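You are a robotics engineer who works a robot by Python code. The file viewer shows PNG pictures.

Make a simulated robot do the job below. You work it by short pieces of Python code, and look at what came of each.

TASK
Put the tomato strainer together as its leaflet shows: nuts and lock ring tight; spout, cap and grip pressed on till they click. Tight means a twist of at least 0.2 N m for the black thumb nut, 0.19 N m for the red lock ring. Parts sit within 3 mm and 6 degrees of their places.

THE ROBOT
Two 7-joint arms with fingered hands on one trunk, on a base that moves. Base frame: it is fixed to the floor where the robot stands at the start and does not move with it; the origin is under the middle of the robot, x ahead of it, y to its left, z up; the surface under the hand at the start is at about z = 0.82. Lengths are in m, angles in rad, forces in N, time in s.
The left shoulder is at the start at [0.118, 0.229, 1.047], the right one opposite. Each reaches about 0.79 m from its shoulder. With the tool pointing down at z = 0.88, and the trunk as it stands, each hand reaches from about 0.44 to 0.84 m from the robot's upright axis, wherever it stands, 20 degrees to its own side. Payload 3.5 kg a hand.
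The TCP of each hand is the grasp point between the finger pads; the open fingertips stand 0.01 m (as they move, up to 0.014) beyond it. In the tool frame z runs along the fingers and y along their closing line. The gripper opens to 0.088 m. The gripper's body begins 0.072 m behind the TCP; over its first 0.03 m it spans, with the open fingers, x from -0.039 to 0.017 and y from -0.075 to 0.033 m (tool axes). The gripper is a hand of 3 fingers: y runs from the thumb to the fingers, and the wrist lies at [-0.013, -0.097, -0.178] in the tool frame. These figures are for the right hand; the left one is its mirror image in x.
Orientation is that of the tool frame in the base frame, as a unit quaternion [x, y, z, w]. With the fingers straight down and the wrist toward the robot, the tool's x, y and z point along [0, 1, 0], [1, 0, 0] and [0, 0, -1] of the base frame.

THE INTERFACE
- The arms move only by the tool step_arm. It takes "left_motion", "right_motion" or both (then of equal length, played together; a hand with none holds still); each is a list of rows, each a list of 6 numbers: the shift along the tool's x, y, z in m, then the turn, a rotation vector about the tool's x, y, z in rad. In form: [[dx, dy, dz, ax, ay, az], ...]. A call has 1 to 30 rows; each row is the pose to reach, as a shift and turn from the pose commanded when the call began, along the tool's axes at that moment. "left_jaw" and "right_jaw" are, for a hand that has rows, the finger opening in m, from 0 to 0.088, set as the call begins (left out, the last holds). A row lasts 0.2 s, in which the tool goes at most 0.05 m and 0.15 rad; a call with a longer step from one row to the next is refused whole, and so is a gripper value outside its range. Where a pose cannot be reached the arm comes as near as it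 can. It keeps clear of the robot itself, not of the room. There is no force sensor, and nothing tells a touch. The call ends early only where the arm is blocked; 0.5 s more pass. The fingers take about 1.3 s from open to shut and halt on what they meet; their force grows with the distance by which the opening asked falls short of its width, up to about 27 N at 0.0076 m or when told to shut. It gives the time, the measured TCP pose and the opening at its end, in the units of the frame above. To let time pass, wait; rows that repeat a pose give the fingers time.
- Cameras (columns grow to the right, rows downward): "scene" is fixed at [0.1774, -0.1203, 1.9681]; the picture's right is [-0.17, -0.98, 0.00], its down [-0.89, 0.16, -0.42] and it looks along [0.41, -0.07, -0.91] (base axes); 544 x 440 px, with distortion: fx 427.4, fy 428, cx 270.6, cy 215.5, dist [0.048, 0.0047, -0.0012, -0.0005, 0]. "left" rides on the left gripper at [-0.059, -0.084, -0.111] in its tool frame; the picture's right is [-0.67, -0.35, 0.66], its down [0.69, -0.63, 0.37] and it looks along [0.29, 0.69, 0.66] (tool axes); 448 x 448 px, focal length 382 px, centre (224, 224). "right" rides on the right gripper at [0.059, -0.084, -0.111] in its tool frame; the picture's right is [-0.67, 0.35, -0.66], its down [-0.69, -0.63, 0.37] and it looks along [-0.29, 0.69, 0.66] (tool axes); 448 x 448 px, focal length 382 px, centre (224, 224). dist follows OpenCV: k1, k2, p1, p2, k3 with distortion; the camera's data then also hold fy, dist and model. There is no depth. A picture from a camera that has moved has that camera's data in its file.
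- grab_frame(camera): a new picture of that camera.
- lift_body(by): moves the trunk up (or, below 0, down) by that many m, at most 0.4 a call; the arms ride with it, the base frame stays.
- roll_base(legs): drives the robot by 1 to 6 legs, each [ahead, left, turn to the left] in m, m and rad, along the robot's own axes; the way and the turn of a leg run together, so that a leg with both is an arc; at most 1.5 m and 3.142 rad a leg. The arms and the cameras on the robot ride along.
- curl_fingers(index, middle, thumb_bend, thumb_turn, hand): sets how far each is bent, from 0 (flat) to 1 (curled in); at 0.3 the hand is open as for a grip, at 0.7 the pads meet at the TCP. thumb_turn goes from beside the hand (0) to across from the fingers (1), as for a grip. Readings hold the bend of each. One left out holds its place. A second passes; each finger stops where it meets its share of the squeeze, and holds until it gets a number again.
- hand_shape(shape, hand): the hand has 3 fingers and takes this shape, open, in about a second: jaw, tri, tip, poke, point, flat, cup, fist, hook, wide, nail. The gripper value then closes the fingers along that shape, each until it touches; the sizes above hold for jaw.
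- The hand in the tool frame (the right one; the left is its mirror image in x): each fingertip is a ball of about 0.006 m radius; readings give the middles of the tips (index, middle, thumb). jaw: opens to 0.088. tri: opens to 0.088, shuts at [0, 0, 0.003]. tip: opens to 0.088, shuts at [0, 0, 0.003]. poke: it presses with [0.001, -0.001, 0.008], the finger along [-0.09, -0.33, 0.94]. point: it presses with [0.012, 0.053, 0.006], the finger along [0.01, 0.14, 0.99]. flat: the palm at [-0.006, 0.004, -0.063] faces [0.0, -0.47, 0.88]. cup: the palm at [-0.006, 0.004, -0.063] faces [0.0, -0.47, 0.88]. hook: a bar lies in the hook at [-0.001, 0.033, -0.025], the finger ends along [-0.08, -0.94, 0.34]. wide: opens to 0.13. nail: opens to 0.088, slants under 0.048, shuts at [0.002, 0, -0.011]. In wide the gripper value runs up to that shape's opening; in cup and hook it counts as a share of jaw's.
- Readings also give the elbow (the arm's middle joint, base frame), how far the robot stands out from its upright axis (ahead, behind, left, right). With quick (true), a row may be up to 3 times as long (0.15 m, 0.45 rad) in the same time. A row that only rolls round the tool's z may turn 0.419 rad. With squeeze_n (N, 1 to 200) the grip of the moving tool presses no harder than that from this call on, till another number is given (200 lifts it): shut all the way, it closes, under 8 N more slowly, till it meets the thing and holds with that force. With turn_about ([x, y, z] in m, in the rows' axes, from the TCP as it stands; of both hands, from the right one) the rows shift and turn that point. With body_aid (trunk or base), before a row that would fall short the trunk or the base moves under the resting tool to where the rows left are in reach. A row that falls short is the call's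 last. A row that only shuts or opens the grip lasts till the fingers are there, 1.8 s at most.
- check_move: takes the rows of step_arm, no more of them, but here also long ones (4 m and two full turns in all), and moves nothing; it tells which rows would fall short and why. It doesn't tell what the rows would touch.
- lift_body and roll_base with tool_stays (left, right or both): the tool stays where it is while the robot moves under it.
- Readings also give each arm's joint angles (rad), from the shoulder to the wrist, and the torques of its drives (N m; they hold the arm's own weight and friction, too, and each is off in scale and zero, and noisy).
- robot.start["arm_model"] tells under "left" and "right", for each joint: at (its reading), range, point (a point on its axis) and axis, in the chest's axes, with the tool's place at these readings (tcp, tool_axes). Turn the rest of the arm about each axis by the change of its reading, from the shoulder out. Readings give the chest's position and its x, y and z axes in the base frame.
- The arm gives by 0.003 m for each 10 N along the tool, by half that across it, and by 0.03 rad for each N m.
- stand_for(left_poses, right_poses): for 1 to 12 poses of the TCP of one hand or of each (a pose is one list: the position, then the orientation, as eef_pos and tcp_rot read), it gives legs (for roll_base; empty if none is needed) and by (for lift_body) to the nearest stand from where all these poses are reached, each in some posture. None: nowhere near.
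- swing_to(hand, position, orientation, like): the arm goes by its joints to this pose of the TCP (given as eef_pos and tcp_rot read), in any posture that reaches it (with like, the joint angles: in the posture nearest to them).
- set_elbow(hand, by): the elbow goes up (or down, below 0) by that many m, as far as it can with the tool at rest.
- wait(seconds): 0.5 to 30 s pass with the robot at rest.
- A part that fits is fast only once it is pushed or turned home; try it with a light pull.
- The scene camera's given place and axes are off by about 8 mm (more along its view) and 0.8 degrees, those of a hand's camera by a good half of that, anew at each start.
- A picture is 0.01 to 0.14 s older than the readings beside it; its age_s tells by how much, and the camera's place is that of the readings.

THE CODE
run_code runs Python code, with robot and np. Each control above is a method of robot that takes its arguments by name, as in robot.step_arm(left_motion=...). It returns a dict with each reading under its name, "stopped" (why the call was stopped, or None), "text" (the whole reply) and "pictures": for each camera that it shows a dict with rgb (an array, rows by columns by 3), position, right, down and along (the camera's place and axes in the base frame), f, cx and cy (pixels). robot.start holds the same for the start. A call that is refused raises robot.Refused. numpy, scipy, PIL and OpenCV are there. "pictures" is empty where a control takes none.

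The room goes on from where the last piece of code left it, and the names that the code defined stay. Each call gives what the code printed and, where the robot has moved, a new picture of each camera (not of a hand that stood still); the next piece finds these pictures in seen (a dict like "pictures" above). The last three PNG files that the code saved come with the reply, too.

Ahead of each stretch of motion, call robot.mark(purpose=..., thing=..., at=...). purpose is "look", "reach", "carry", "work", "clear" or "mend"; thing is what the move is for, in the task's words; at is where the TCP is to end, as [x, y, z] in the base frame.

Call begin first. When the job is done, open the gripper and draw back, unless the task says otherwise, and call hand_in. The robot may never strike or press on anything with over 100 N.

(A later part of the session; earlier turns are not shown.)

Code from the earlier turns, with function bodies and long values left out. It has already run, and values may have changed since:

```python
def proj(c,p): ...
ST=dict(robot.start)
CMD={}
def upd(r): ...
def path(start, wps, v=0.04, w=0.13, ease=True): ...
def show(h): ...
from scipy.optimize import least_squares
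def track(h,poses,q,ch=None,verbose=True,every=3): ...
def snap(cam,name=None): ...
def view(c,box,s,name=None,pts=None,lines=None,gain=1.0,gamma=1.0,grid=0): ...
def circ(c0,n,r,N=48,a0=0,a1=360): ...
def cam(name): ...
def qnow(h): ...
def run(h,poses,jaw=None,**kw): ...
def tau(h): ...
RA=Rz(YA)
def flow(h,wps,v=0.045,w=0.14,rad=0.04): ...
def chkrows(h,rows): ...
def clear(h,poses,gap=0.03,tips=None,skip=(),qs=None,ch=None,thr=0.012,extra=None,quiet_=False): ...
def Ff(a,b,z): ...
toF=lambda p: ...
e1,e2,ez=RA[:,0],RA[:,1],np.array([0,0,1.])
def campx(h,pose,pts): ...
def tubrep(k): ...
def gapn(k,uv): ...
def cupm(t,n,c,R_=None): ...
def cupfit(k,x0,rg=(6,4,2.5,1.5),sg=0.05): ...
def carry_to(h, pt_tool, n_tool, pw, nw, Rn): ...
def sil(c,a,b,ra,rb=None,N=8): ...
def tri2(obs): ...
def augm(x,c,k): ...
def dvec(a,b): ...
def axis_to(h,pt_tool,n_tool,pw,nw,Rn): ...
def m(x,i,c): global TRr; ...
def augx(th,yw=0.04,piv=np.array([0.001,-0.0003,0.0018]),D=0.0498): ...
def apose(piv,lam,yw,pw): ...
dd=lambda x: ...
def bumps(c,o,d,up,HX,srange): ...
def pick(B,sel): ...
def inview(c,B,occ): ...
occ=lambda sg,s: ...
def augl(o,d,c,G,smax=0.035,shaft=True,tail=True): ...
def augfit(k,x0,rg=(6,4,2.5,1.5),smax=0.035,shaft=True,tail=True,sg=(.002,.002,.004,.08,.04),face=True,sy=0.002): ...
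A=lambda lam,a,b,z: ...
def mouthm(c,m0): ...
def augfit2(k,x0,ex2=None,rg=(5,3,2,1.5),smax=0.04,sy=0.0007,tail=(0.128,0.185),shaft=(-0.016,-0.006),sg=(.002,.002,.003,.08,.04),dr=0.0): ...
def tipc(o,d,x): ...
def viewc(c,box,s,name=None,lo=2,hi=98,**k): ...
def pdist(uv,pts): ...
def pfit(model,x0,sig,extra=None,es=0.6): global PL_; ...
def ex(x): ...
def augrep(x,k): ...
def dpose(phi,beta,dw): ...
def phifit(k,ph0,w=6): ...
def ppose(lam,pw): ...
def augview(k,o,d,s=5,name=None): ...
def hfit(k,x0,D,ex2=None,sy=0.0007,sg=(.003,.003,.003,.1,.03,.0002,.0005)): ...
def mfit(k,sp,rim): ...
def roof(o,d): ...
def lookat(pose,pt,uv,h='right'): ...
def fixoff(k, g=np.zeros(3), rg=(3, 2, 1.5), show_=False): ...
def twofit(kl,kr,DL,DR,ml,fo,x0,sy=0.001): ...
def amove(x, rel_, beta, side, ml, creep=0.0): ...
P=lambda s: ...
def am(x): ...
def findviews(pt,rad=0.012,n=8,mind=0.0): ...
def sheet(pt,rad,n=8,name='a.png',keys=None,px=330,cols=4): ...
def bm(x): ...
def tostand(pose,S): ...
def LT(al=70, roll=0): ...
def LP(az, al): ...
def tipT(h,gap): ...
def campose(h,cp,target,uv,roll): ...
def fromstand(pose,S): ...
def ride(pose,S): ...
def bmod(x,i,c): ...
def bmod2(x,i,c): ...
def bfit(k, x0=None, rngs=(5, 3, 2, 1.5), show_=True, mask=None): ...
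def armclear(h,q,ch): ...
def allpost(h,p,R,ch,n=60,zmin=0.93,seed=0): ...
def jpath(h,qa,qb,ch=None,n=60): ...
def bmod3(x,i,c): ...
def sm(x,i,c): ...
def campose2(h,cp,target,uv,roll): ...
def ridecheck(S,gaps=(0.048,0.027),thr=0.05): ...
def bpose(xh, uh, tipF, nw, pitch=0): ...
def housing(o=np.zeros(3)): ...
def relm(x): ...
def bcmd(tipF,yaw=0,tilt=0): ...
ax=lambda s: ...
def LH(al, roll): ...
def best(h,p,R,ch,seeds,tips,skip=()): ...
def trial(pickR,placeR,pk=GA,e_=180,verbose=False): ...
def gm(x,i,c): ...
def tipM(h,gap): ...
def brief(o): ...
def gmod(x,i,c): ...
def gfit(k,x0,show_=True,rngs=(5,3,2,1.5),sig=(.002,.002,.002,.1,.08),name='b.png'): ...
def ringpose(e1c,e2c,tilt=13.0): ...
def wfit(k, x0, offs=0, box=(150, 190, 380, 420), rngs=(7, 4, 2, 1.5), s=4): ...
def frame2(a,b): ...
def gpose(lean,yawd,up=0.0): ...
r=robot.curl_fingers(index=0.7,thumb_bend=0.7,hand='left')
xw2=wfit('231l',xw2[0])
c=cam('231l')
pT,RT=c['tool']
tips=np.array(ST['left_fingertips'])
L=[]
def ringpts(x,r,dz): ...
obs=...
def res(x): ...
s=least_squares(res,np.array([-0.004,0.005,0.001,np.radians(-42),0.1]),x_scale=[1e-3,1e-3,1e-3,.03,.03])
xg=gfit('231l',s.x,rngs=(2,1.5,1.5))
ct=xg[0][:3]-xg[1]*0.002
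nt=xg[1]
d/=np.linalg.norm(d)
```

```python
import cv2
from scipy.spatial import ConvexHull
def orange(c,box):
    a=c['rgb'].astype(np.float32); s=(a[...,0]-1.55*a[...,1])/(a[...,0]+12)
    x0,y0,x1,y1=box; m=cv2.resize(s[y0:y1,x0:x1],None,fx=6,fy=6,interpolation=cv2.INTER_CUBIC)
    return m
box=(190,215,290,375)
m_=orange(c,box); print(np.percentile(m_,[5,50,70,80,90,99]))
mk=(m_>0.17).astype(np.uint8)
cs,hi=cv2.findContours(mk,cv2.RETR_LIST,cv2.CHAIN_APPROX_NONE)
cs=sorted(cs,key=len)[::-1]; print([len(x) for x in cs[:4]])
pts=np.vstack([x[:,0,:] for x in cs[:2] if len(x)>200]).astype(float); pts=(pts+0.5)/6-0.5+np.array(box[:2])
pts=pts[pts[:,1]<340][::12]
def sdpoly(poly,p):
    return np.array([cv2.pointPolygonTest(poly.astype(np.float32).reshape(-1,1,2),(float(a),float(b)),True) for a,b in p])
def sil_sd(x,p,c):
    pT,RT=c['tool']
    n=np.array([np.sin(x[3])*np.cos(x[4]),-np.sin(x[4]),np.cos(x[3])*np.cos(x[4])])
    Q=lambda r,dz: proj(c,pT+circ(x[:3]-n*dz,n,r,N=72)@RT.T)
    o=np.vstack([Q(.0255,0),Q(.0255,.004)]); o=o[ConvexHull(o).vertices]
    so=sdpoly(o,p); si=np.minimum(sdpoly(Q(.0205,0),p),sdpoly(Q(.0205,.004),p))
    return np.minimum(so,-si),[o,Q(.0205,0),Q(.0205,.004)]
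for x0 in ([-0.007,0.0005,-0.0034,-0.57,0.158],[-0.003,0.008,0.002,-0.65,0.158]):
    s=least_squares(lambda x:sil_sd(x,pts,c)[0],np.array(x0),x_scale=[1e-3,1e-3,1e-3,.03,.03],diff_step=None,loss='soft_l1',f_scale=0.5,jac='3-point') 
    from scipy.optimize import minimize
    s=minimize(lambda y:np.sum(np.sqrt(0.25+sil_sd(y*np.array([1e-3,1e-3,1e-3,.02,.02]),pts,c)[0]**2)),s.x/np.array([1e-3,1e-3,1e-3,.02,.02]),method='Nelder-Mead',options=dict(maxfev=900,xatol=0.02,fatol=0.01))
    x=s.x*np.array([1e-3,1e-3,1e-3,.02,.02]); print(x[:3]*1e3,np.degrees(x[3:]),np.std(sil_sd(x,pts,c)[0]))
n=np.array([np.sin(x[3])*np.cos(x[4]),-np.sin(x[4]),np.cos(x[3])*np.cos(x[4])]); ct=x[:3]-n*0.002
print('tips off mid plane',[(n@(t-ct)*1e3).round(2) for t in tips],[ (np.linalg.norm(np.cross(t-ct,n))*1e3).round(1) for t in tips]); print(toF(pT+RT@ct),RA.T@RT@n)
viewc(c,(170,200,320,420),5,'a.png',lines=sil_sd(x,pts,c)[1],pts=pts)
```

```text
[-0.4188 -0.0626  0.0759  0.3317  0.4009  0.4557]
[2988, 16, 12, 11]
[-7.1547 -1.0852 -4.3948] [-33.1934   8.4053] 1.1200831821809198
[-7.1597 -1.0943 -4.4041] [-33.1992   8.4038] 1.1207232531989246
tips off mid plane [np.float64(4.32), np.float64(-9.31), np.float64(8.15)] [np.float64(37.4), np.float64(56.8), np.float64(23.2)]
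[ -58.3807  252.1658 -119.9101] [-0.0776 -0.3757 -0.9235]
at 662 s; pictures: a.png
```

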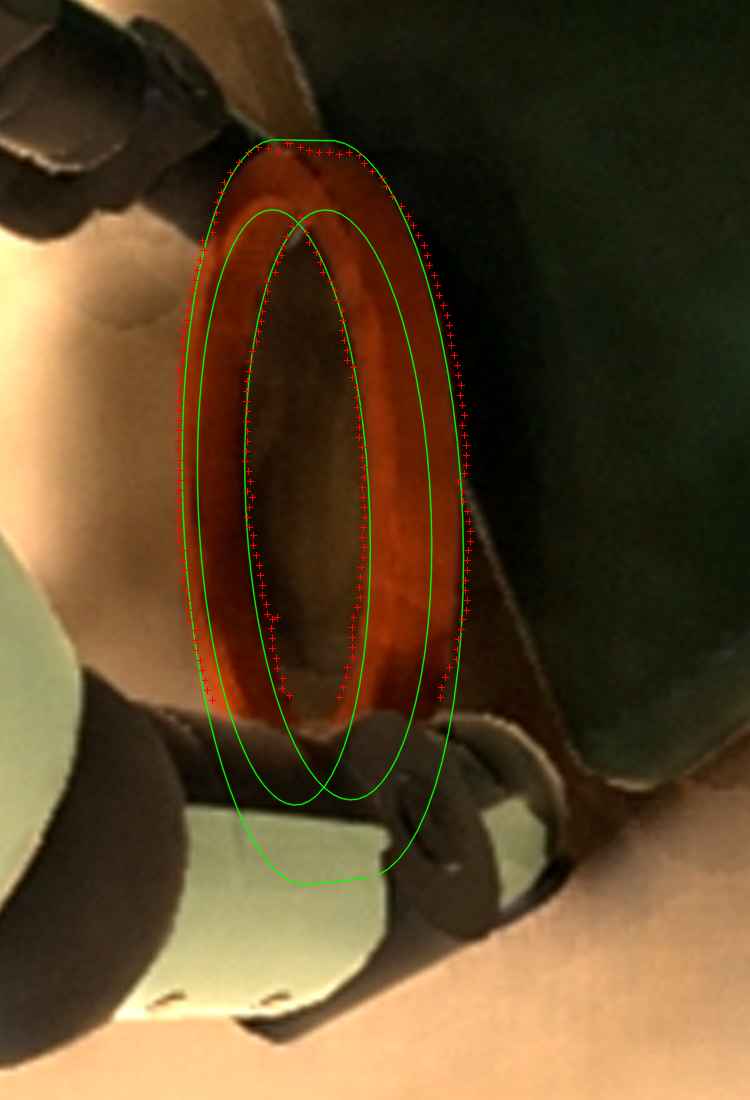

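```python
def silfit(c,pts,x0,show_=True,box=(170,200,320,420)):
    sc=np.array([1e-3,1e-3,1e-3,.02,.02,0.3])
    f=lambda y: sil_sd((y*sc)[:5],pts,c)[0]+y[5]*0.3
    y=np.r_[x0,1.0]/sc
    for it in range(25):
        r0=f(y); J=np.array([(f(y+d*0.1)-f(y-d*0.1))/0.2 for d in np.eye(6)]).T
        w=1/np.sqrt(1+(r0/0.6)**2); A=J.T@(J*w[:,None])
        dy=-np.linalg.solve(A+1e-3*np.eye(6),J.T@(w*r0)); y=y+np.clip(dy,-2,2)
        if np.abs(dy).max()<0.01: break
    x=y*sc; print('silfit',(x[:3]*1e3).round(1),np.degrees(x[3:5]).round(1),'bias',x[5].round(2),'rms',np.std(f(y)).round(2),'sd',(np.sqrt(np.diag(np.linalg.inv(A)))*0.6).round(2))
    n=np.array([np.sin(x[3])*np.cos(x[4]),-np.sin(x[4]),np.cos(x[3])*np.cos(x[4])]); ct=x[:3]-n*0.002
    tp=c['tips']
    print('tips off mid plane',[(n@(t-ct)*1e3).round(1) for t in tp],'radial',[(np.linalg.norm(np.cross(t-ct,n))*1e3).round(1) for t in tp])
    pT,RT=c['tool']; print('world',toF(pT+RT@ct).round(1),(RA.T@RT@n).round(3))
    d=tp[0]-tp[2]; d/=np.linalg.norm(d); print('centre off line',((ct-tp[2]-d*(d@(ct-tp[2])))*1e3).round(1))
    if show_: viewc(c,box,5,'a.png',lines=sil_sd(x[:5],pts,c)[1],pts=pts)
    return x[:5],ct,n
xs,ct,nt=silfit(c,pts,np.array([-0.003,0.008,0.002,-0.65,0.158]))
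```

```text
silfit [-2.8  7.5  5. ] [-31.6   7.2] bias 1.29 rms 0.72 sd [0.25 0.46 0.51 0.11 0.11 0.18]
tips off mid plane [np.float64(0.6), np.float64(-12.3), np.float64(3.4)] radial [np.float64(28.4), np.float64(45.8), np.float64(30.1)]
world [ -50.3  259.3 -128. ] [-0.06  -0.349 -0.935]
centre off line [ 2.6  0.4 -0.6]
at 662 s; pictures: a.png
```

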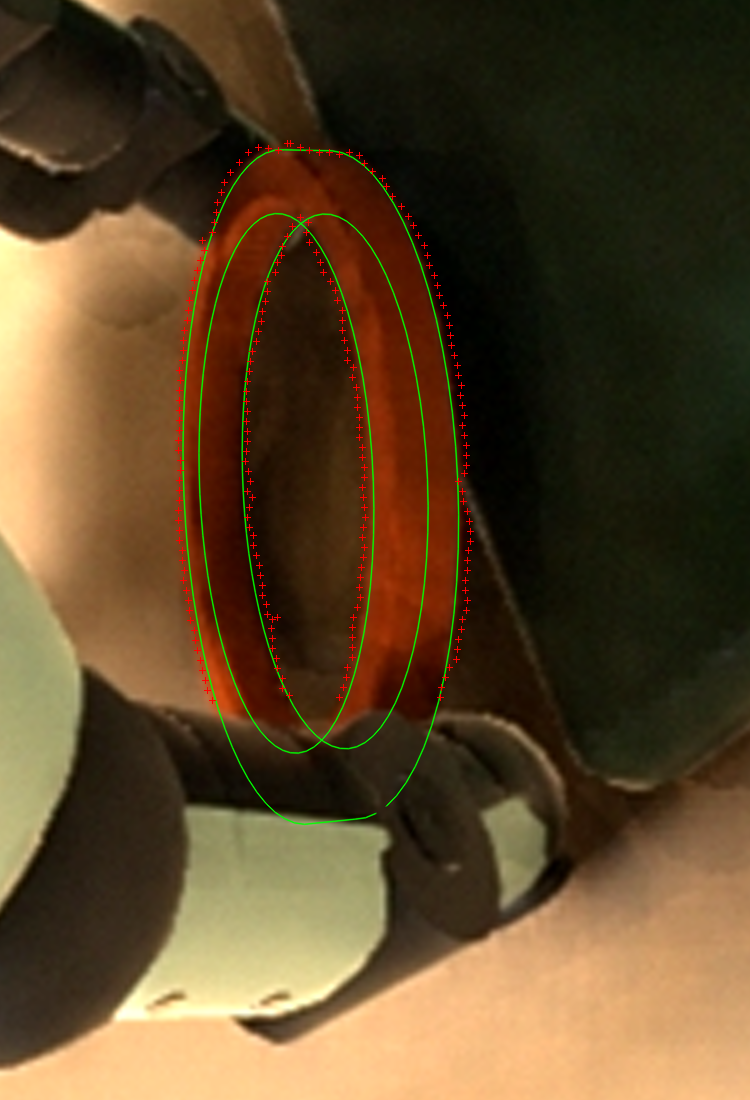

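```python
h='left'
p,R=CMD[h]
tg=(p+ez*0.02+e2*0.008,R)
robot.mark(purpose='carry',thing='orange gasket',at=list(Ff(0,42,33)))
r=run(h,path(CMD[h],[tg],v=0.008),None)
show(h); print(ST['left_bend'],ST['left_fingertips'])
snap('left','232l'); c=cam('232l')
def opts(c,box=(170,195,320,400),vmax=340,thr=0.2):
    m_=orange(c,box); mk=(m_>thr).astype(np.uint8)
    cs,hi=cv2.findContours(mk,cv2.RETR_LIST,cv2.CHAIN_APPROX_NONE)
    cs=sorted(cs,key=len)[::-1]
    pts=np.vstack([x[:,0,:] for x in cs[:3] if len(x)>200]).astype(float); pts=(pts+0.5)/6-0.5+np.array(box[:2])
    return pts[pts[:,1]<vmax][::12]
xs,ct,nt=silfit(c,opts(c),xs)
```

```text
left t 663.2 pos [ 0.5462 -0.3955  0.8515] err [ 0.9844 -0.3611 -0.6435] rot err [-0.3011  0.1787 -0.0274] gap 0.042 
   q [2.309, 0.539, -1.82, 1.812, 2.093, -1.927, 2.752] tau [13.53, 5.08, 4.74, -2.19, -0.3, -0.32, 0.01]
[0.42, 0.27, 0.43, 0.99] [[-0.0081, 0.0354, 0.0052], [0.0101, 0.0537, 0.0029], [-0.0017, -0.021, 0.0036]]
silfit [-3.1  7.7  4.2] [-30.3   8.1] bias -0.2 rms 1.06 sd [0.22 0.4  0.45 0.1  0.1  0.17]
tips off mid plane [np.float64(1.4), np.float64(-12.2), np.float64(4.8)] radial [np.float64(28.1), np.float64(45.7), np.float64(28.6)]
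world [ -47.7  267.9 -108.2] [-0.078 -0.328 -0.941]
centre off line [ 2.8  0.4 -1.9]
at 663 s; pictures: scene, left, a.png
```

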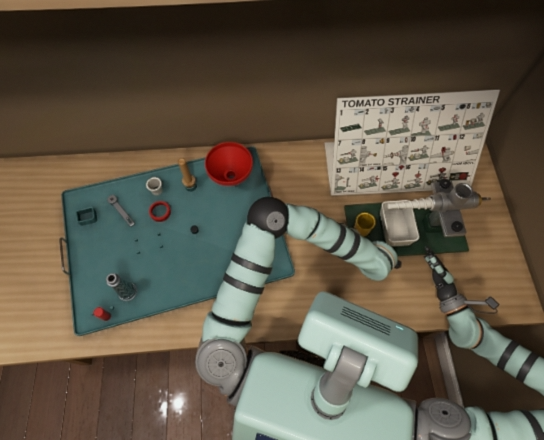

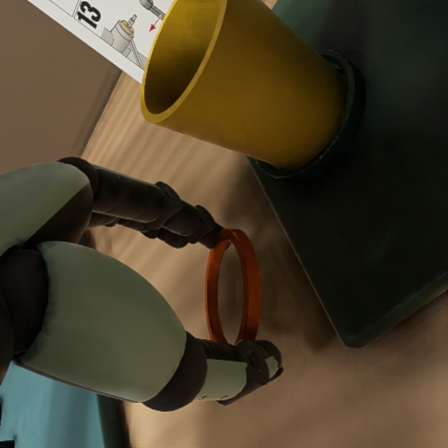

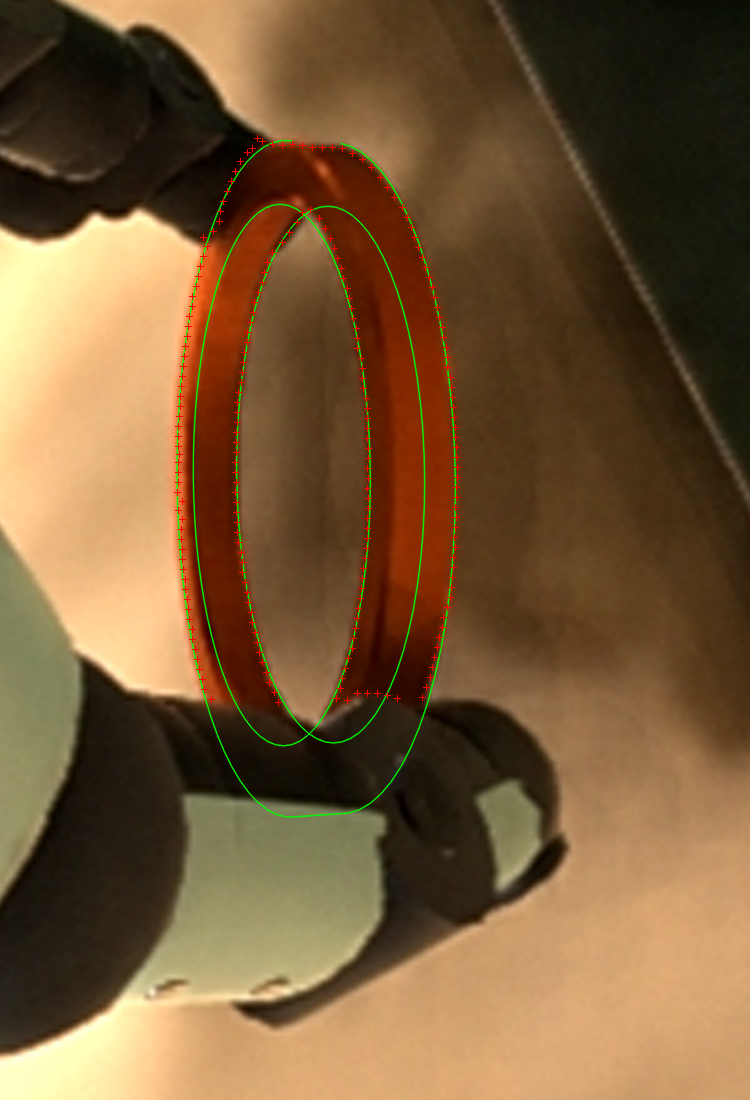

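```python
r=robot.wait(seconds=1.5); upd(r)
print(ST['left_bend'],ST['left_fingertips'])
snap('left','233l'); c=cam('233l')
xs,ct,nt=silfit(c,opts(c,vmax=336),xs)
```

```text
[0.42, 0.27, 0.43, 0.99] [[-0.0081, 0.0354, 0.0052], [0.0101, 0.0537, 0.0029], [-0.0017, -0.021, 0.0036]]
silfit [-2.8  8.3  4.9] [-30.1   8. ] bias -0.09 rms 0.49 sd [0.25 0.48 0.53 0.11 0.11 0.18]
tips off mid plane [np.float64(1.1), np.float64(-12.5), np.float64(4.4)] radial [np.float64(27.6), np.float64(45.0), np.float64(29.3)]
world [ -47.1  268.4 -108.7] [-0.077 -0.326 -0.942]
centre off line [ 3.2  0.4 -1.3]
at 665 s; pictures: scene, a.png
```

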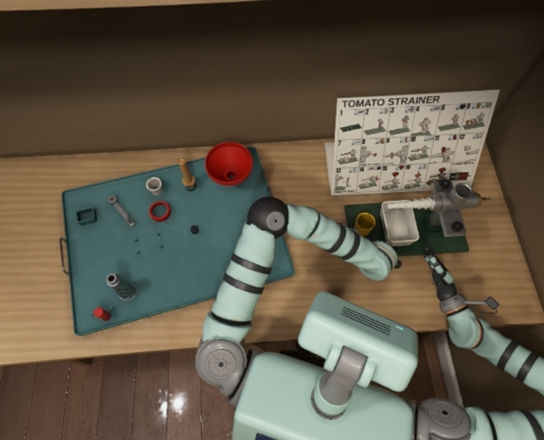

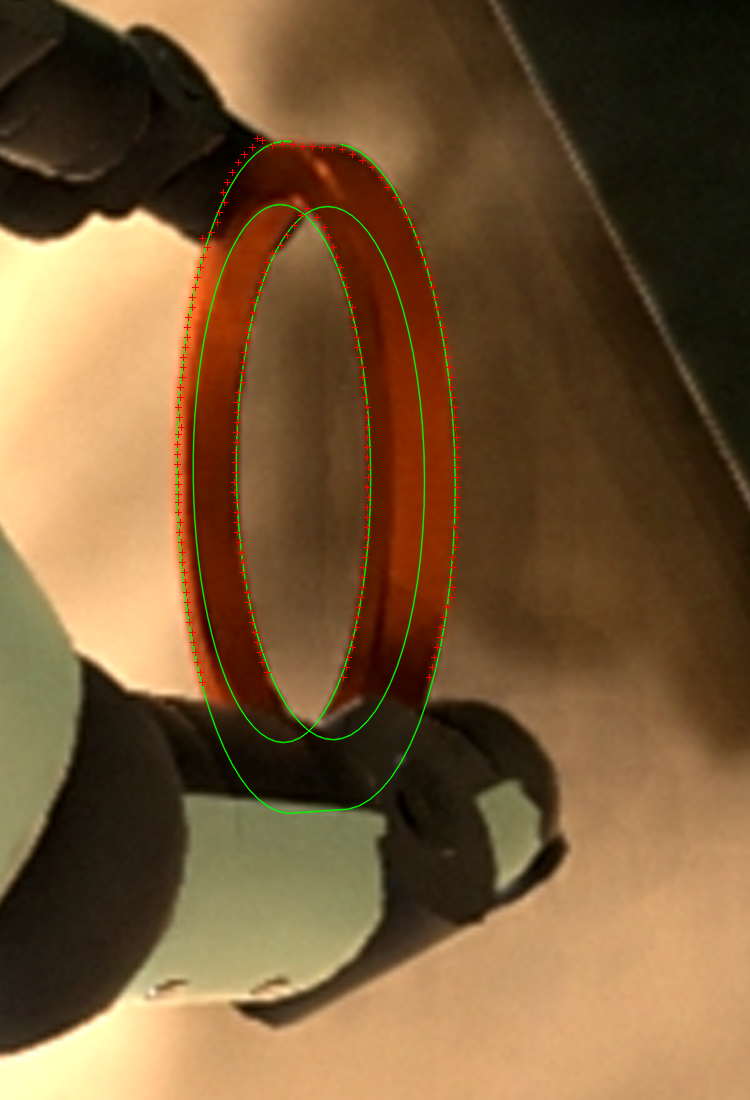

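```python
h='left'; tips=np.array(ST['left_fingertips'])
ctG=np.array([-1.9,8.2,2.9])/1e3; print(ct,nt)
ntG=nt.copy()
for roll in (-60,-66,-72,-80,-90):
    A0=carry_to(h,ctG,ntG,Ff(0,192,31.5),-e2,LH(-30,roll))
    A1=carry_to(h,ctG,ntG,Ff(0,48,33),-e2,LH(-30,roll))
    p,R=CMD[h]
    ps=flow(h,[(p+ez*0.05+e2*0.015,R),(A0[0]+e2*0.05-ez*0.01,A0[1]),A0],v=0.04,w=0.13)
    ps2=path(A0,[A1],v=0.02)
    print('roll',roll,len(ps),'tool z in F',(RA.T@A0[1][:,2]).round(2))
    tr=track(h,ps+ps2,qnow(h),verbose=False)
    try:
        qs=np.array(tr[0] if isinstance(tr,tuple) else tr); print(qs.shape, qs[len(ps)-1].round(2),qs[-1].round(2))
    except Exception as e: print(type(tr),e)
    clear(h,ps,tips=tips,thr=0.015); clear(h,ps2,tips=tips,thr=0.012)
```

```text
[-0.0018  0.0086  0.0032] [-0.4969 -0.1399  0.8565]
roll -60 13 tool z in F [-0.15 -0.86 -0.5 ]
(22, 7) [ 1.63  0.81 -0.8   1.92  1.55 -1.67  2.98] [ 1.69  0.23 -0.63  1.35  1.24 -1.77  2.79]
clear: all > 15 mm ((np.float64(20.8), 'auger', 12, 'thumbtip'))
clear: [(-1.6, 'collar', 8, 'thumbtip'), (-0.4, 'barrel', 8, 'indextip'), (2.8, 'auger', 8, 'palm')]
roll -66 13 tool z in F [-0.09 -0.86 -0.51]
(22, 7) [ 1.55  0.73 -0.71  1.97  1.45 -1.8   2.98] [ 1.6   0.13 -0.51  1.4   1.05 -1.85  2.71]
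clear: all > 15 mm ((np.float64(20.9), 'auger', 12, 'thumbtip'))
clear: [(-1.6, 'collar', 8, 'thumbtip'), (-0.4, 'barrel', 8, 'indextip'), (2.8, 'auger', 8, 'palm')]
roll -72 13 tool z in F [-0.04 -0.86 -0.51]
(22, 7) [ 1.52  0.71 -0.71  2.01  1.34 -1.83  2.96] [ 1.53  0.02 -0.41  1.44  0.85 -1.88  2.58]
clear: all > 15 mm ((np.float64(21.0), 'auger', 12, 'thumbtip'))
clear: [(-1.6, 'collar', 8, 'thumbtip'), (-0.4, 'barrel', 8, 'indextip'), (2.8, 'auger', 8, 'palm')]
roll -80 13 tool z in F [ 0.03 -0.86 -0.52]
(22, 7) [ 1.46  0.66 -0.69  2.06  1.18 -1.88  2.91] [ 1.46 -0.05 -0.39  1.5   0.63 -1.83  2.45]
clear: all > 15 mm ((np.float64(21.2), 'auger', 12, 'thumbtip'))
clear: [(-1.6, 'collar', 8, 'thumbtip'), (-0.4, 'barrel', 8, 'indextip'), (2.8, 'auger', 8, 'palm')]
roll -90 13 tool z in F [ 0.12 -0.86 -0.5 ]
(22, 7) [ 1.33  0.54 -0.63  2.11  0.95 -1.93  2.75] [ 1.39 -0.07 -0.43  1.55  0.43 -1.72  2.33]
clear: all > 15 mm ((np.float64(21.4), 'auger', 12, 'thumbtip'))
clear: [(-1.6, 'collar', 8, 'thumbtip'), (-0.4, 'barrel', 8, 'indextip'), (2.8, 'auger', 8, 'palm')]
at 665 s; pictures: none, as the robot has not moved
```

```python
def gplace(e2mm,dz=0,tilt=10,roll=-82,d1=0):
    nw=-e2*np.cos(np.radians(tilt))-ez*np.sin(np.radians(tilt))
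    return carry_to(h,ctG,ntG,Ff(d1,e2mm,33+dz),nw,LH(-30-tilt,roll))
print([j['range'] for j in robot.start['arm_model']['left']['joints']] if isinstance(robot.start['arm_model']['left'],dict) and 'joints' in robot.start['arm_model']['left'] else robot.start['arm_model']['left'])
for roll in (-75,-82,-90):
    A0=gplace(190,-1.5,10,roll); A1=gplace(52,0,10,roll)
    p,R=CMD[h]
    ps=flow(h,[(p+ez*0.05+e2*0.015,R),(A0[0]+e2*0.05-ez*0.01,A0[1]),A0],v=0.04,w=0.13)
    ps2=path(A0,[A1],v=0.02)
    print('roll',roll,len(ps),'tool in F',(RA.T@A0[1]).T.round(2).tolist())
    tr=track(h,ps+ps2,qnow(h),verbose=False)
    qs=np.array(tr[0] if isinstance(tr,tuple) else tr); print(qs[:,6].round(2),qs[len(ps)-1].round(2),qs[-1].round(2))
    clear(h,ps,tips=tips,thr=0.015,qs=qs[:len(ps)]); clear(h,ps2,tips=tips,thr=0.015,qs=qs[len(ps):])
    print(campx(h,A1,Ff(0,57.5,33)) if False else '')
    ring=[(pp+RR@ctG) for pp,RR in ps]; print([toF(x).round(0).tolist() for x in ring[::2]])
print(chkrows(h,ps+ps2))
```

```text
{'at': [2.63702, 1.13132, -1.34705, 2.13244, 2.47016, -1.97205, 2.22931], 'range': [[-1.15192, 2.96706], [-0.40143, 2.56563], [-2.56563, 2.56563], [0.03491, 2.51327], [-2.86234, 2.86234], [-2.86234, 2.86234], [-3.00197, 3.00197]], 'point': [[0.036, 0.1738, 0.0002], [0.0455, 0.2302, 0.0359], [0.0747, 0.2783, 0.1066], [0.1471, 0.366, 0.2864], [0.1534, 0.2746, 0.3149], [0.145, 0.0804, 0.3181], [0.1899, 0.0803, 0.2864]], 'axis': [[0.0009, -0.9556, -0.2948], [-0.8771, -0.1423, 0.4587], [-0.323, -0.532, -0.7827], [0.9341, -0.0465, -0.3539], [0.0435, 0.9989, -0.0165], [-0.8024, 0.5311, -0.272], [-0.8171, 0.0024, 0.5764]], 'slides': [False, False, False, False, False, False, False], 'tcp': array([0.2962, 0.0662, 0.1788]), 'tool_axes': [[0.002, 1.0, -0.0013], [0.9521, -0.0015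, 0.3057], [0.3057, -0.0019, -0.9521]], 'A': array([[ 0.0009, -0.9556, -0.2948],
       [-0.8771, -0.1423,  0.4587],
       [-0.323 , -0.532 , -0.7827],
       [ 0.9341, -0.0465, -0.3539],
       [ 0.0435,  0.9989, -0.0165],
       [-0.8024,  0.5311, -0.272 ],
       [-0.8171,  0.0024,  0.5764]]), 'P': array([[0.036 , 0.1738, 0.0002],
       [0.0455, 0.2302, 0.0359],
       [0.0747, 0.2783, 0.1066],
       [0.1471, 0.366 , 0.2864],
       [0.1534, 0.2746, 0.3149],
       [0.145 , 0.0804, 0.3181],
       [0.1899, 0.0803, 0.2864]]), 'R': array([[ 0.002 ,  0.9521,  0.3057],
       [ 1.    , -0.0015, -0.0019],
       [-0.0013,  0.3057, -0.9521]]), 'K': [array([[ 0.    ,  0.2948, -0.9556],
       [-0.2948,  0.    , -0.0009],
       [ 0.9556,  0.0009,  0.    ]]), array([[ 0.    , -0.4587, -0.1423],
       [ 0.4587,  0.    ,  0.8771],
       [ 0.1423, -0.8771,  0.    ]]), array([[ 0.    ,  0.7827, -0.532 ],
       [-0.7827,  0.    ,  0.323 ],
       [ 0.532 , -0.323 ,  0.    ]]), array([[ 0.    ,  0.3539, -0.0465],
       [-0.3539,  0.    , -0.9341],
       [ 0.0465,  0.9341,  0.    ]]), array([[ 0.    ,  0.0165,  0.9989],
       [-0.0165,  0.    , -0.0435],
       [-0.9989,  0.0435,  0.    ]]), array([[ 0.    ,  0.272 ,  0.5311],
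       [-0.272 ,  0.    ,  0.8024],
       [-0.5311, -0.8024,  0.    ]]), array([[ 0.    , -0.5764,  0.0024],
       [ 0.5764,  0.    ,  0.8171],
       [-0.0024, -0.8171,  0.    ]])], 'K2': [array([[-1.    , -0.0009, -0.0003],
       [-0.0009, -0.0869,  0.2817],
       [-0.0003,  0.2817, -0.9131]]), array([[-0.2307,  0.1248, -0.4023],
       [ 0.1248, -0.9797, -0.0653],
       [-0.4023, -0.0653, -0.7896]]), array([[-0.8957,  0.1718,  0.2528],
       [ 0.1718, -0.717 ,  0.4164],
       [ 0.2528,  0.4164, -0.3874]]), array([[-0.1274, -0.0434, -0.3306],
       [-0.0434, -0.9978,  0.0165],
       [-0.3306,  0.0165, -0.8747]]), array([[-0.9981,  0.0435, -0.0007],
       [ 0.0435, -0.0022, -0.0165],
       [-0.0007, -0.0165, -0.9997]]), array([[-0.3561, -0.4262,  0.2183],
       [-0.4262, -0.7179, -0.1445],
       [ 0.2183, -0.1445, -0.926 ]]), array([[-0.3323, -0.002 , -0.471 ],
       [-0.002 , -1.    ,  0.0014],
       [-0.471 ,  0.0014, -0.6677]])], 'rg': array([[-1.1519,  2.9671],
       [-0.4014,  2.5656],
       [-2.5656,  2.5656],
       [ 0.0349,  2.5133],
       [-2.8623,  2.8623],
       [-2.8623,  2.8623],
       [-3.002 ,  3.002 ]])}
roll -75 11 tool in F [[-0.29, 0.63, -0.72], [0.96, 0.18, -0.22], [-0.01, -0.75, -0.66]]
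[2.71 2.7  2.72 2.74 2.78 2.82 2.87 2.92 2.98 2.98 2.98 2.97 2.96 2.94 2.91 2.88 2.84 2.79 2.76] [ 1.72  0.77 -0.91  1.94  1.48 -1.86  2.98] [ 1.77  0.25 -0.79  1.37  1.2  -1.85  2.76]
clear: all > 15 mm ((np.float64(19.0), 'auger', 10, 'thumbtip'))
clear: [(-0.1, 'barrel', 7, 'indextip'), (0.6, 'collar', 7, 'thumbtip'), (4.4, 'auger', 7, 'indextip')]

[[-48.0, 275.0, -87.0], [-39.0, 274.0, -44.0], [-27.0, 264.0, -23.0], [-15.0, 253.0, -4.0], [-4.0, 236.0, 17.0], [-0.0, 190.0, 31.0]]
roll -82 11 tool in F [[-0.19, 0.64, -0.75], [0.98, 0.16, -0.11], [0.05, -0.75, -0.65]]
[2.71 2.7  2.73 2.76 2.81 2.86 2.91 2.96 2.98 2.98 2.97 2.95 2.93 2.9  2.85 2.8  2.75 2.68 2.64] [ 1.72  0.78 -0.95  2.    1.36 -1.85  2.97] [ 1.66  0.16 -0.66  1.43  0.97 -1.92  2.64]
clear: all > 15 mm ((np.float64(19.6), 'auger', 10, 'thumbtip'))
clear: [(-0.0, 'barrel', 7, 'indextip'), (1.2, 'collar', 7, 'thumbtip'), (4.5, 'auger', 7, 'indextip')]

[[-48.0, 275.0, -87.0], [-39.0, 274.0, -44.0], [-27.0, 264.0, -23.0], [-15.0, 253.0, -4.0], [-4.0, 236.0, 17.0], [-0.0, 190.0, 31.0]]
roll -90 11 tool in F [[-0.07, 0.64, -0.77], [0.99, 0.14, 0.02], [0.12, -0.76, -0.64]]
[2.71 2.71 2.74 2.79 2.84 2.89 2.95 2.98 2.97 2.96 2.92 2.89 2.84 2.78 2.71 2.64 2.57 2.51 2.47] [ 1.67  0.76 -0.94  2.05  1.22 -1.88  2.92] [ 1.56  0.07 -0.58  1.48  0.73 -1.9   2.47]
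clear: all > 15 mm ((np.float64(20.2), 'auger', 10, 'thumbtip'))
clear: [(0.1, 'barrel', 7, 'indextip'), (1.8, 'collar', 7, 'thumbtip'), (4.7, 'auger', 7, 'indextip')]

[[-48.0, 275.0, -87.0], [-38.0, 274.0, -44.0], [-27.0, 264.0, -23.0], [-15.0, 253.0, -4.0], [-4.0, 236.0, 17.0], [-0.0, 190.0, 31.0]]
left 19 rows: every row is in reach
True
at 665 s; pictures: scene
```

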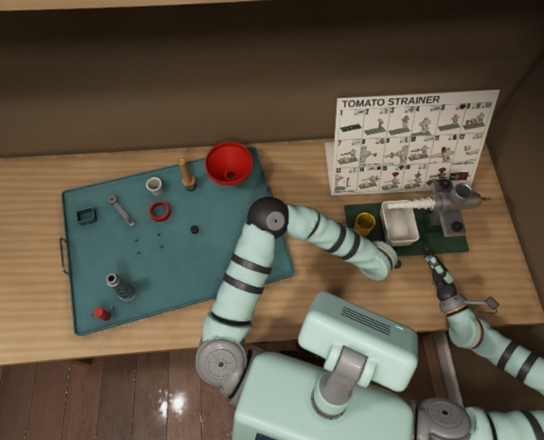

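```python
h='left'
A0=gplace(188,-1.5,10,-90); p,R=CMD[h]
ps=flow(h,[(p+ez*0.05+e2*0.015,R),(A0[0]+e2*0.05-ez*0.01,A0[1]),A0],v=0.03,w=0.1)
robot.mark(purpose='carry',thing='orange gasket',at=list(gplace(52)[0]))
r=run(h,ps,None); show(h); print(r['stopped'],ST['left_fingertips'])
snap('left','234l'); snap('right','234r'); c=cam('234l')
xs,ct,nt=silfit(c,opts(c,vmax=336),xs)
view(cam('234r'),(0,0,448,448),2,'b.png')
```

```text
left t 668.0 pos [ 0.5855 -0.4801  0.9884] err [ 0.8374 -1.6848 -0.3095] rot err [-0.0154  0.0178 -0.2195] gap 0.0416 
   q [1.911, 0.869, -1.22, 2.047, 1.236, -1.66, 3.016] tau [12.79, 3.28, 5.86, -1.19, -0.59, -0.12, 0.01]
None [[-0.0081, 0.0354, 0.0052], [0.0101, 0.0537, 0.0029], [-0.0017, -0.021, 0.0036]]
silfit [-4.1  7.3  3. ] [-29.    9.3] bias -0.29 rms 15.67 sd [0.27 0.49 0.56 0.12 0.12 0.19]
tips off mid plane [np.float64(1.3), np.float64(-12.4), np.float64(6.0)] radial [np.float64(28.4), np.float64(46.3), np.float64(28.2)]
world [  0.4 186.7  33.2] [-0.026 -0.981 -0.193]
centre off line [ 1.8  0.3 -3.1]
at 668 s; pictures: scene, left, a.png, b.png
```

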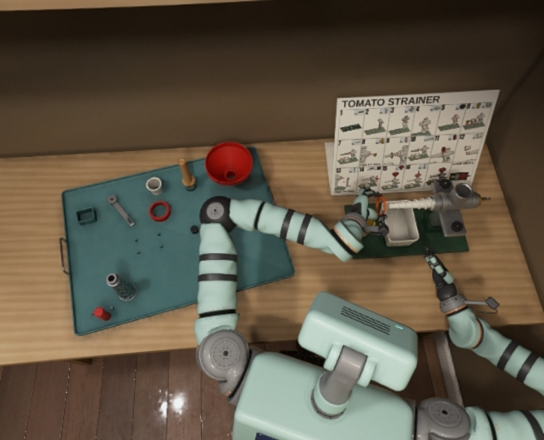

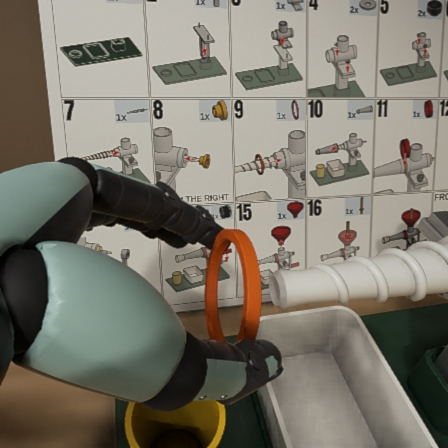

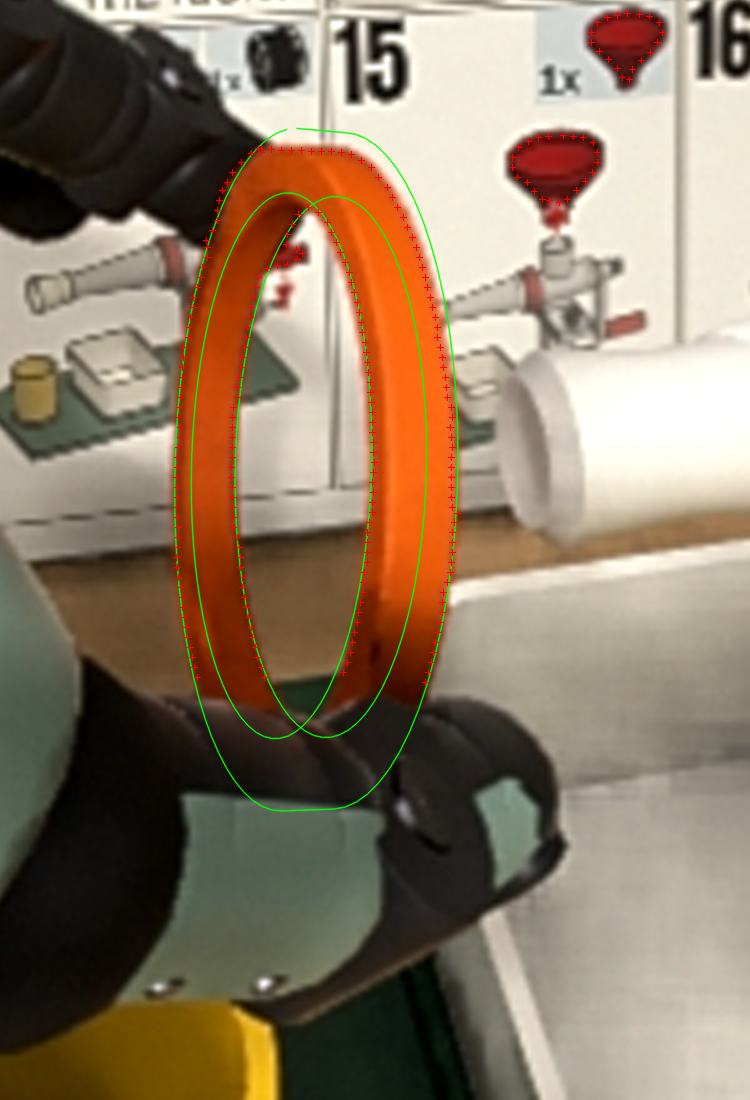

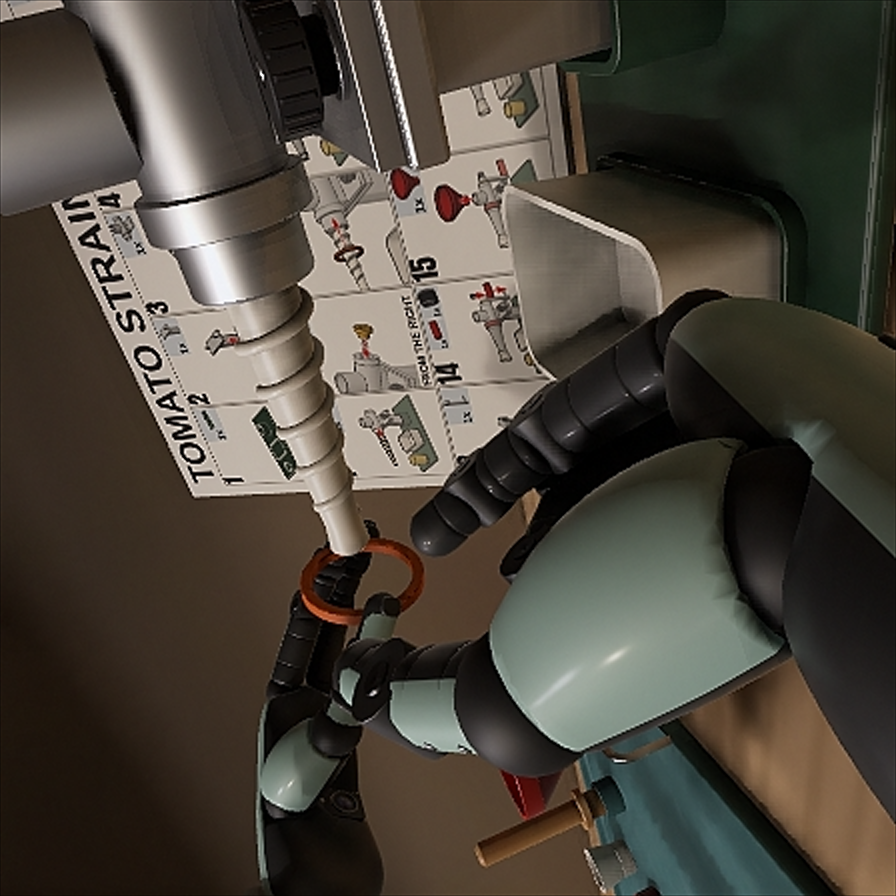

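```python
h='left'
A1=gplace(71,0,10,-90)
ps=path(CMD[h],[A1],v=0.022)
t0=tau(h)
r=run(h,ps,None); show(h); print(r['stopped'],ST['left_fingertips'])
snap('left','235l'); snap('right','235r'); c=cam('235l')
xs,ct,nt=silfit(c,opts(c,box=(200,222,270,345),vmax=334),np.array([-0.0028,0.0083,0.0049,np.radians(-30.1),np.radians(8)]))
view(cam('235r'),(40,60,220,240),5,'b.png')
```

```text
left t 669.8 pos [ 0.5706 -0.5974  0.989 ] err [-1.3252 -2.6802 -1.2095] rot err [-0.0154  0.0178 -0.2195] gap 0.0416 
   q [1.979, 0.499, -1.23, 1.593, 1.169, -1.604, 2.911] tau [14.2, 4.72, 6.26, -0.78, -0.6, -0.13, 0.02]
None [[-0.0081, 0.0354, 0.0052], [0.0101, 0.0537, 0.0029], [-0.0017, -0.021, 0.0036]]
silfit [-2.6  7.8  4.6] [-28.8   8.5] bias -0.51 rms 1.38 sd [0.29 0.58 0.63 0.15 0.14 0.23]
tips off mid plane [np.float64(1.1), np.float64(-12.3), np.float64(5.0)] radial [np.float64(28.1), np.float64(45.4), np.float64(28.7)]
world [-1.1 68.4 31.6] [-0.012 -0.98  -0.196]
centre off line [ 3.3  0.4 -1.6]
at 670 s; pictures: scene, left, a.png, b.png
```

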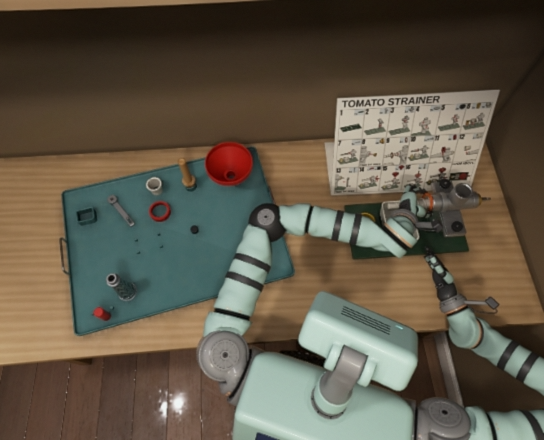

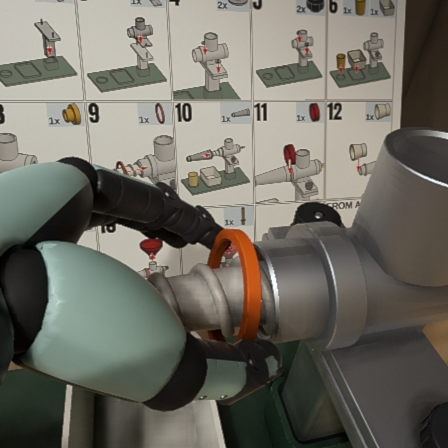

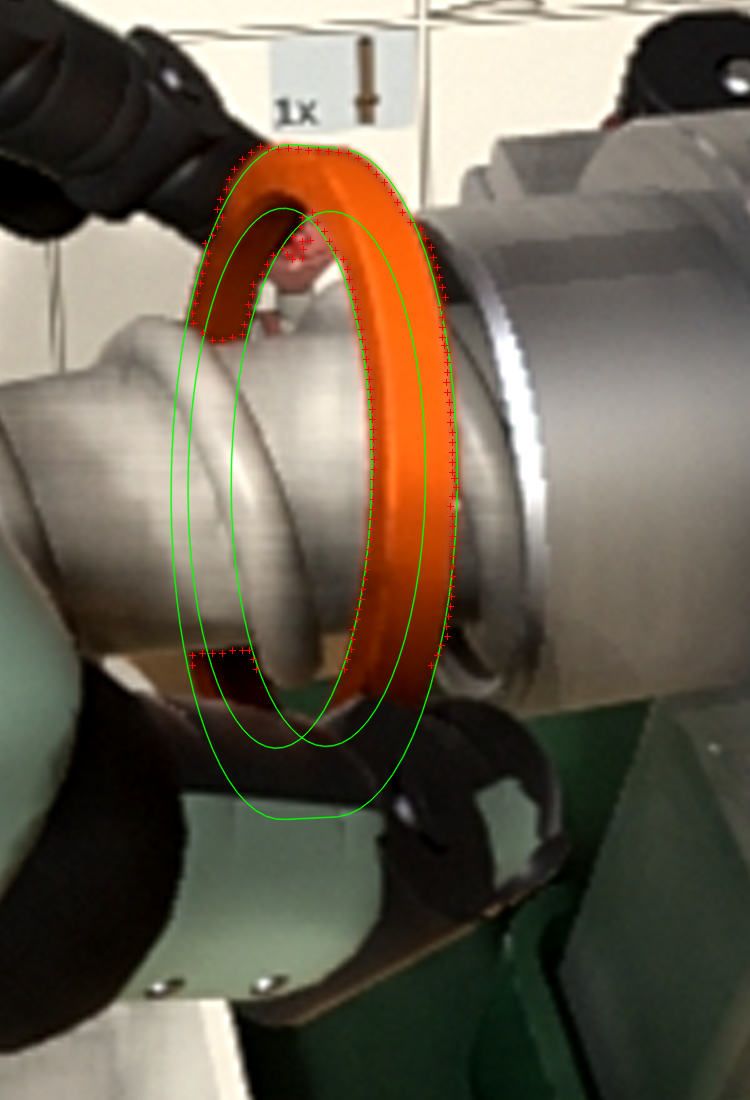

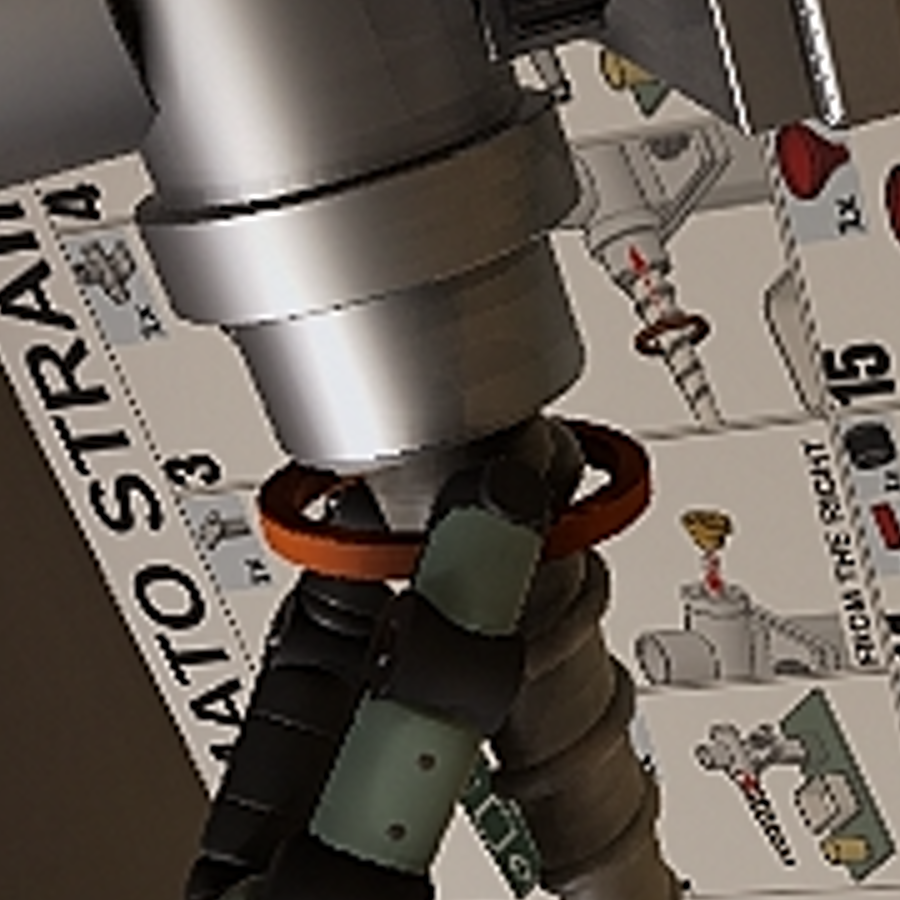

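```python
cl=cam('235l'); cr=cam('235r')
def spig(off=np.zeros(3)):
    o=RA@off
    return [circ(Ff(0,57.5,33)+o,e2,0.0198),circ(Ff(0,56.5,33)+o,e2,0.0202),circ(Ff(0,40,33)+o,e2,0.0202),circ(Ff(0,40,33)+o,e2,0.0254),circ(Ff(0,28.6,33)+o,e2,0.0254)]
pT,RT=cl['tool']; ctG=np.array([-1.8,8.3,3.0])/1e3; ntG=np.array([-0.488,-0.142,0.861]); ntG/=np.linalg.norm(ntG)
def ringw(cw,nw): return [circ(cw+nw*d,nw,r) for d in (-.002,.002) for r in (.0205,.0255)]
cw=pT+RT@ctG; nw=RT@ntG; print(toF(cw),RA.T@nw)
view(cr,(40,60,220,240),5,'a.png',lines=[proj(cr,l) for l in spig()+ringw(cw,nw)])
view(cl,(190,200,380,390),5,'b.png',lines=[proj(cl,l) for l in spig()+ringw(cw,nw)],gain=1.3)
print(toF(cl['position']),toF(cr['position']))
```

```text
[-0.9303 68.1601 31.6504] [-0.006  -0.9831 -0.1831]
[-94.2857 101.3271 146.8108] [-248.6247  -10.8335   32.0389]
at 670 s; pictures: a.png, b.png
```

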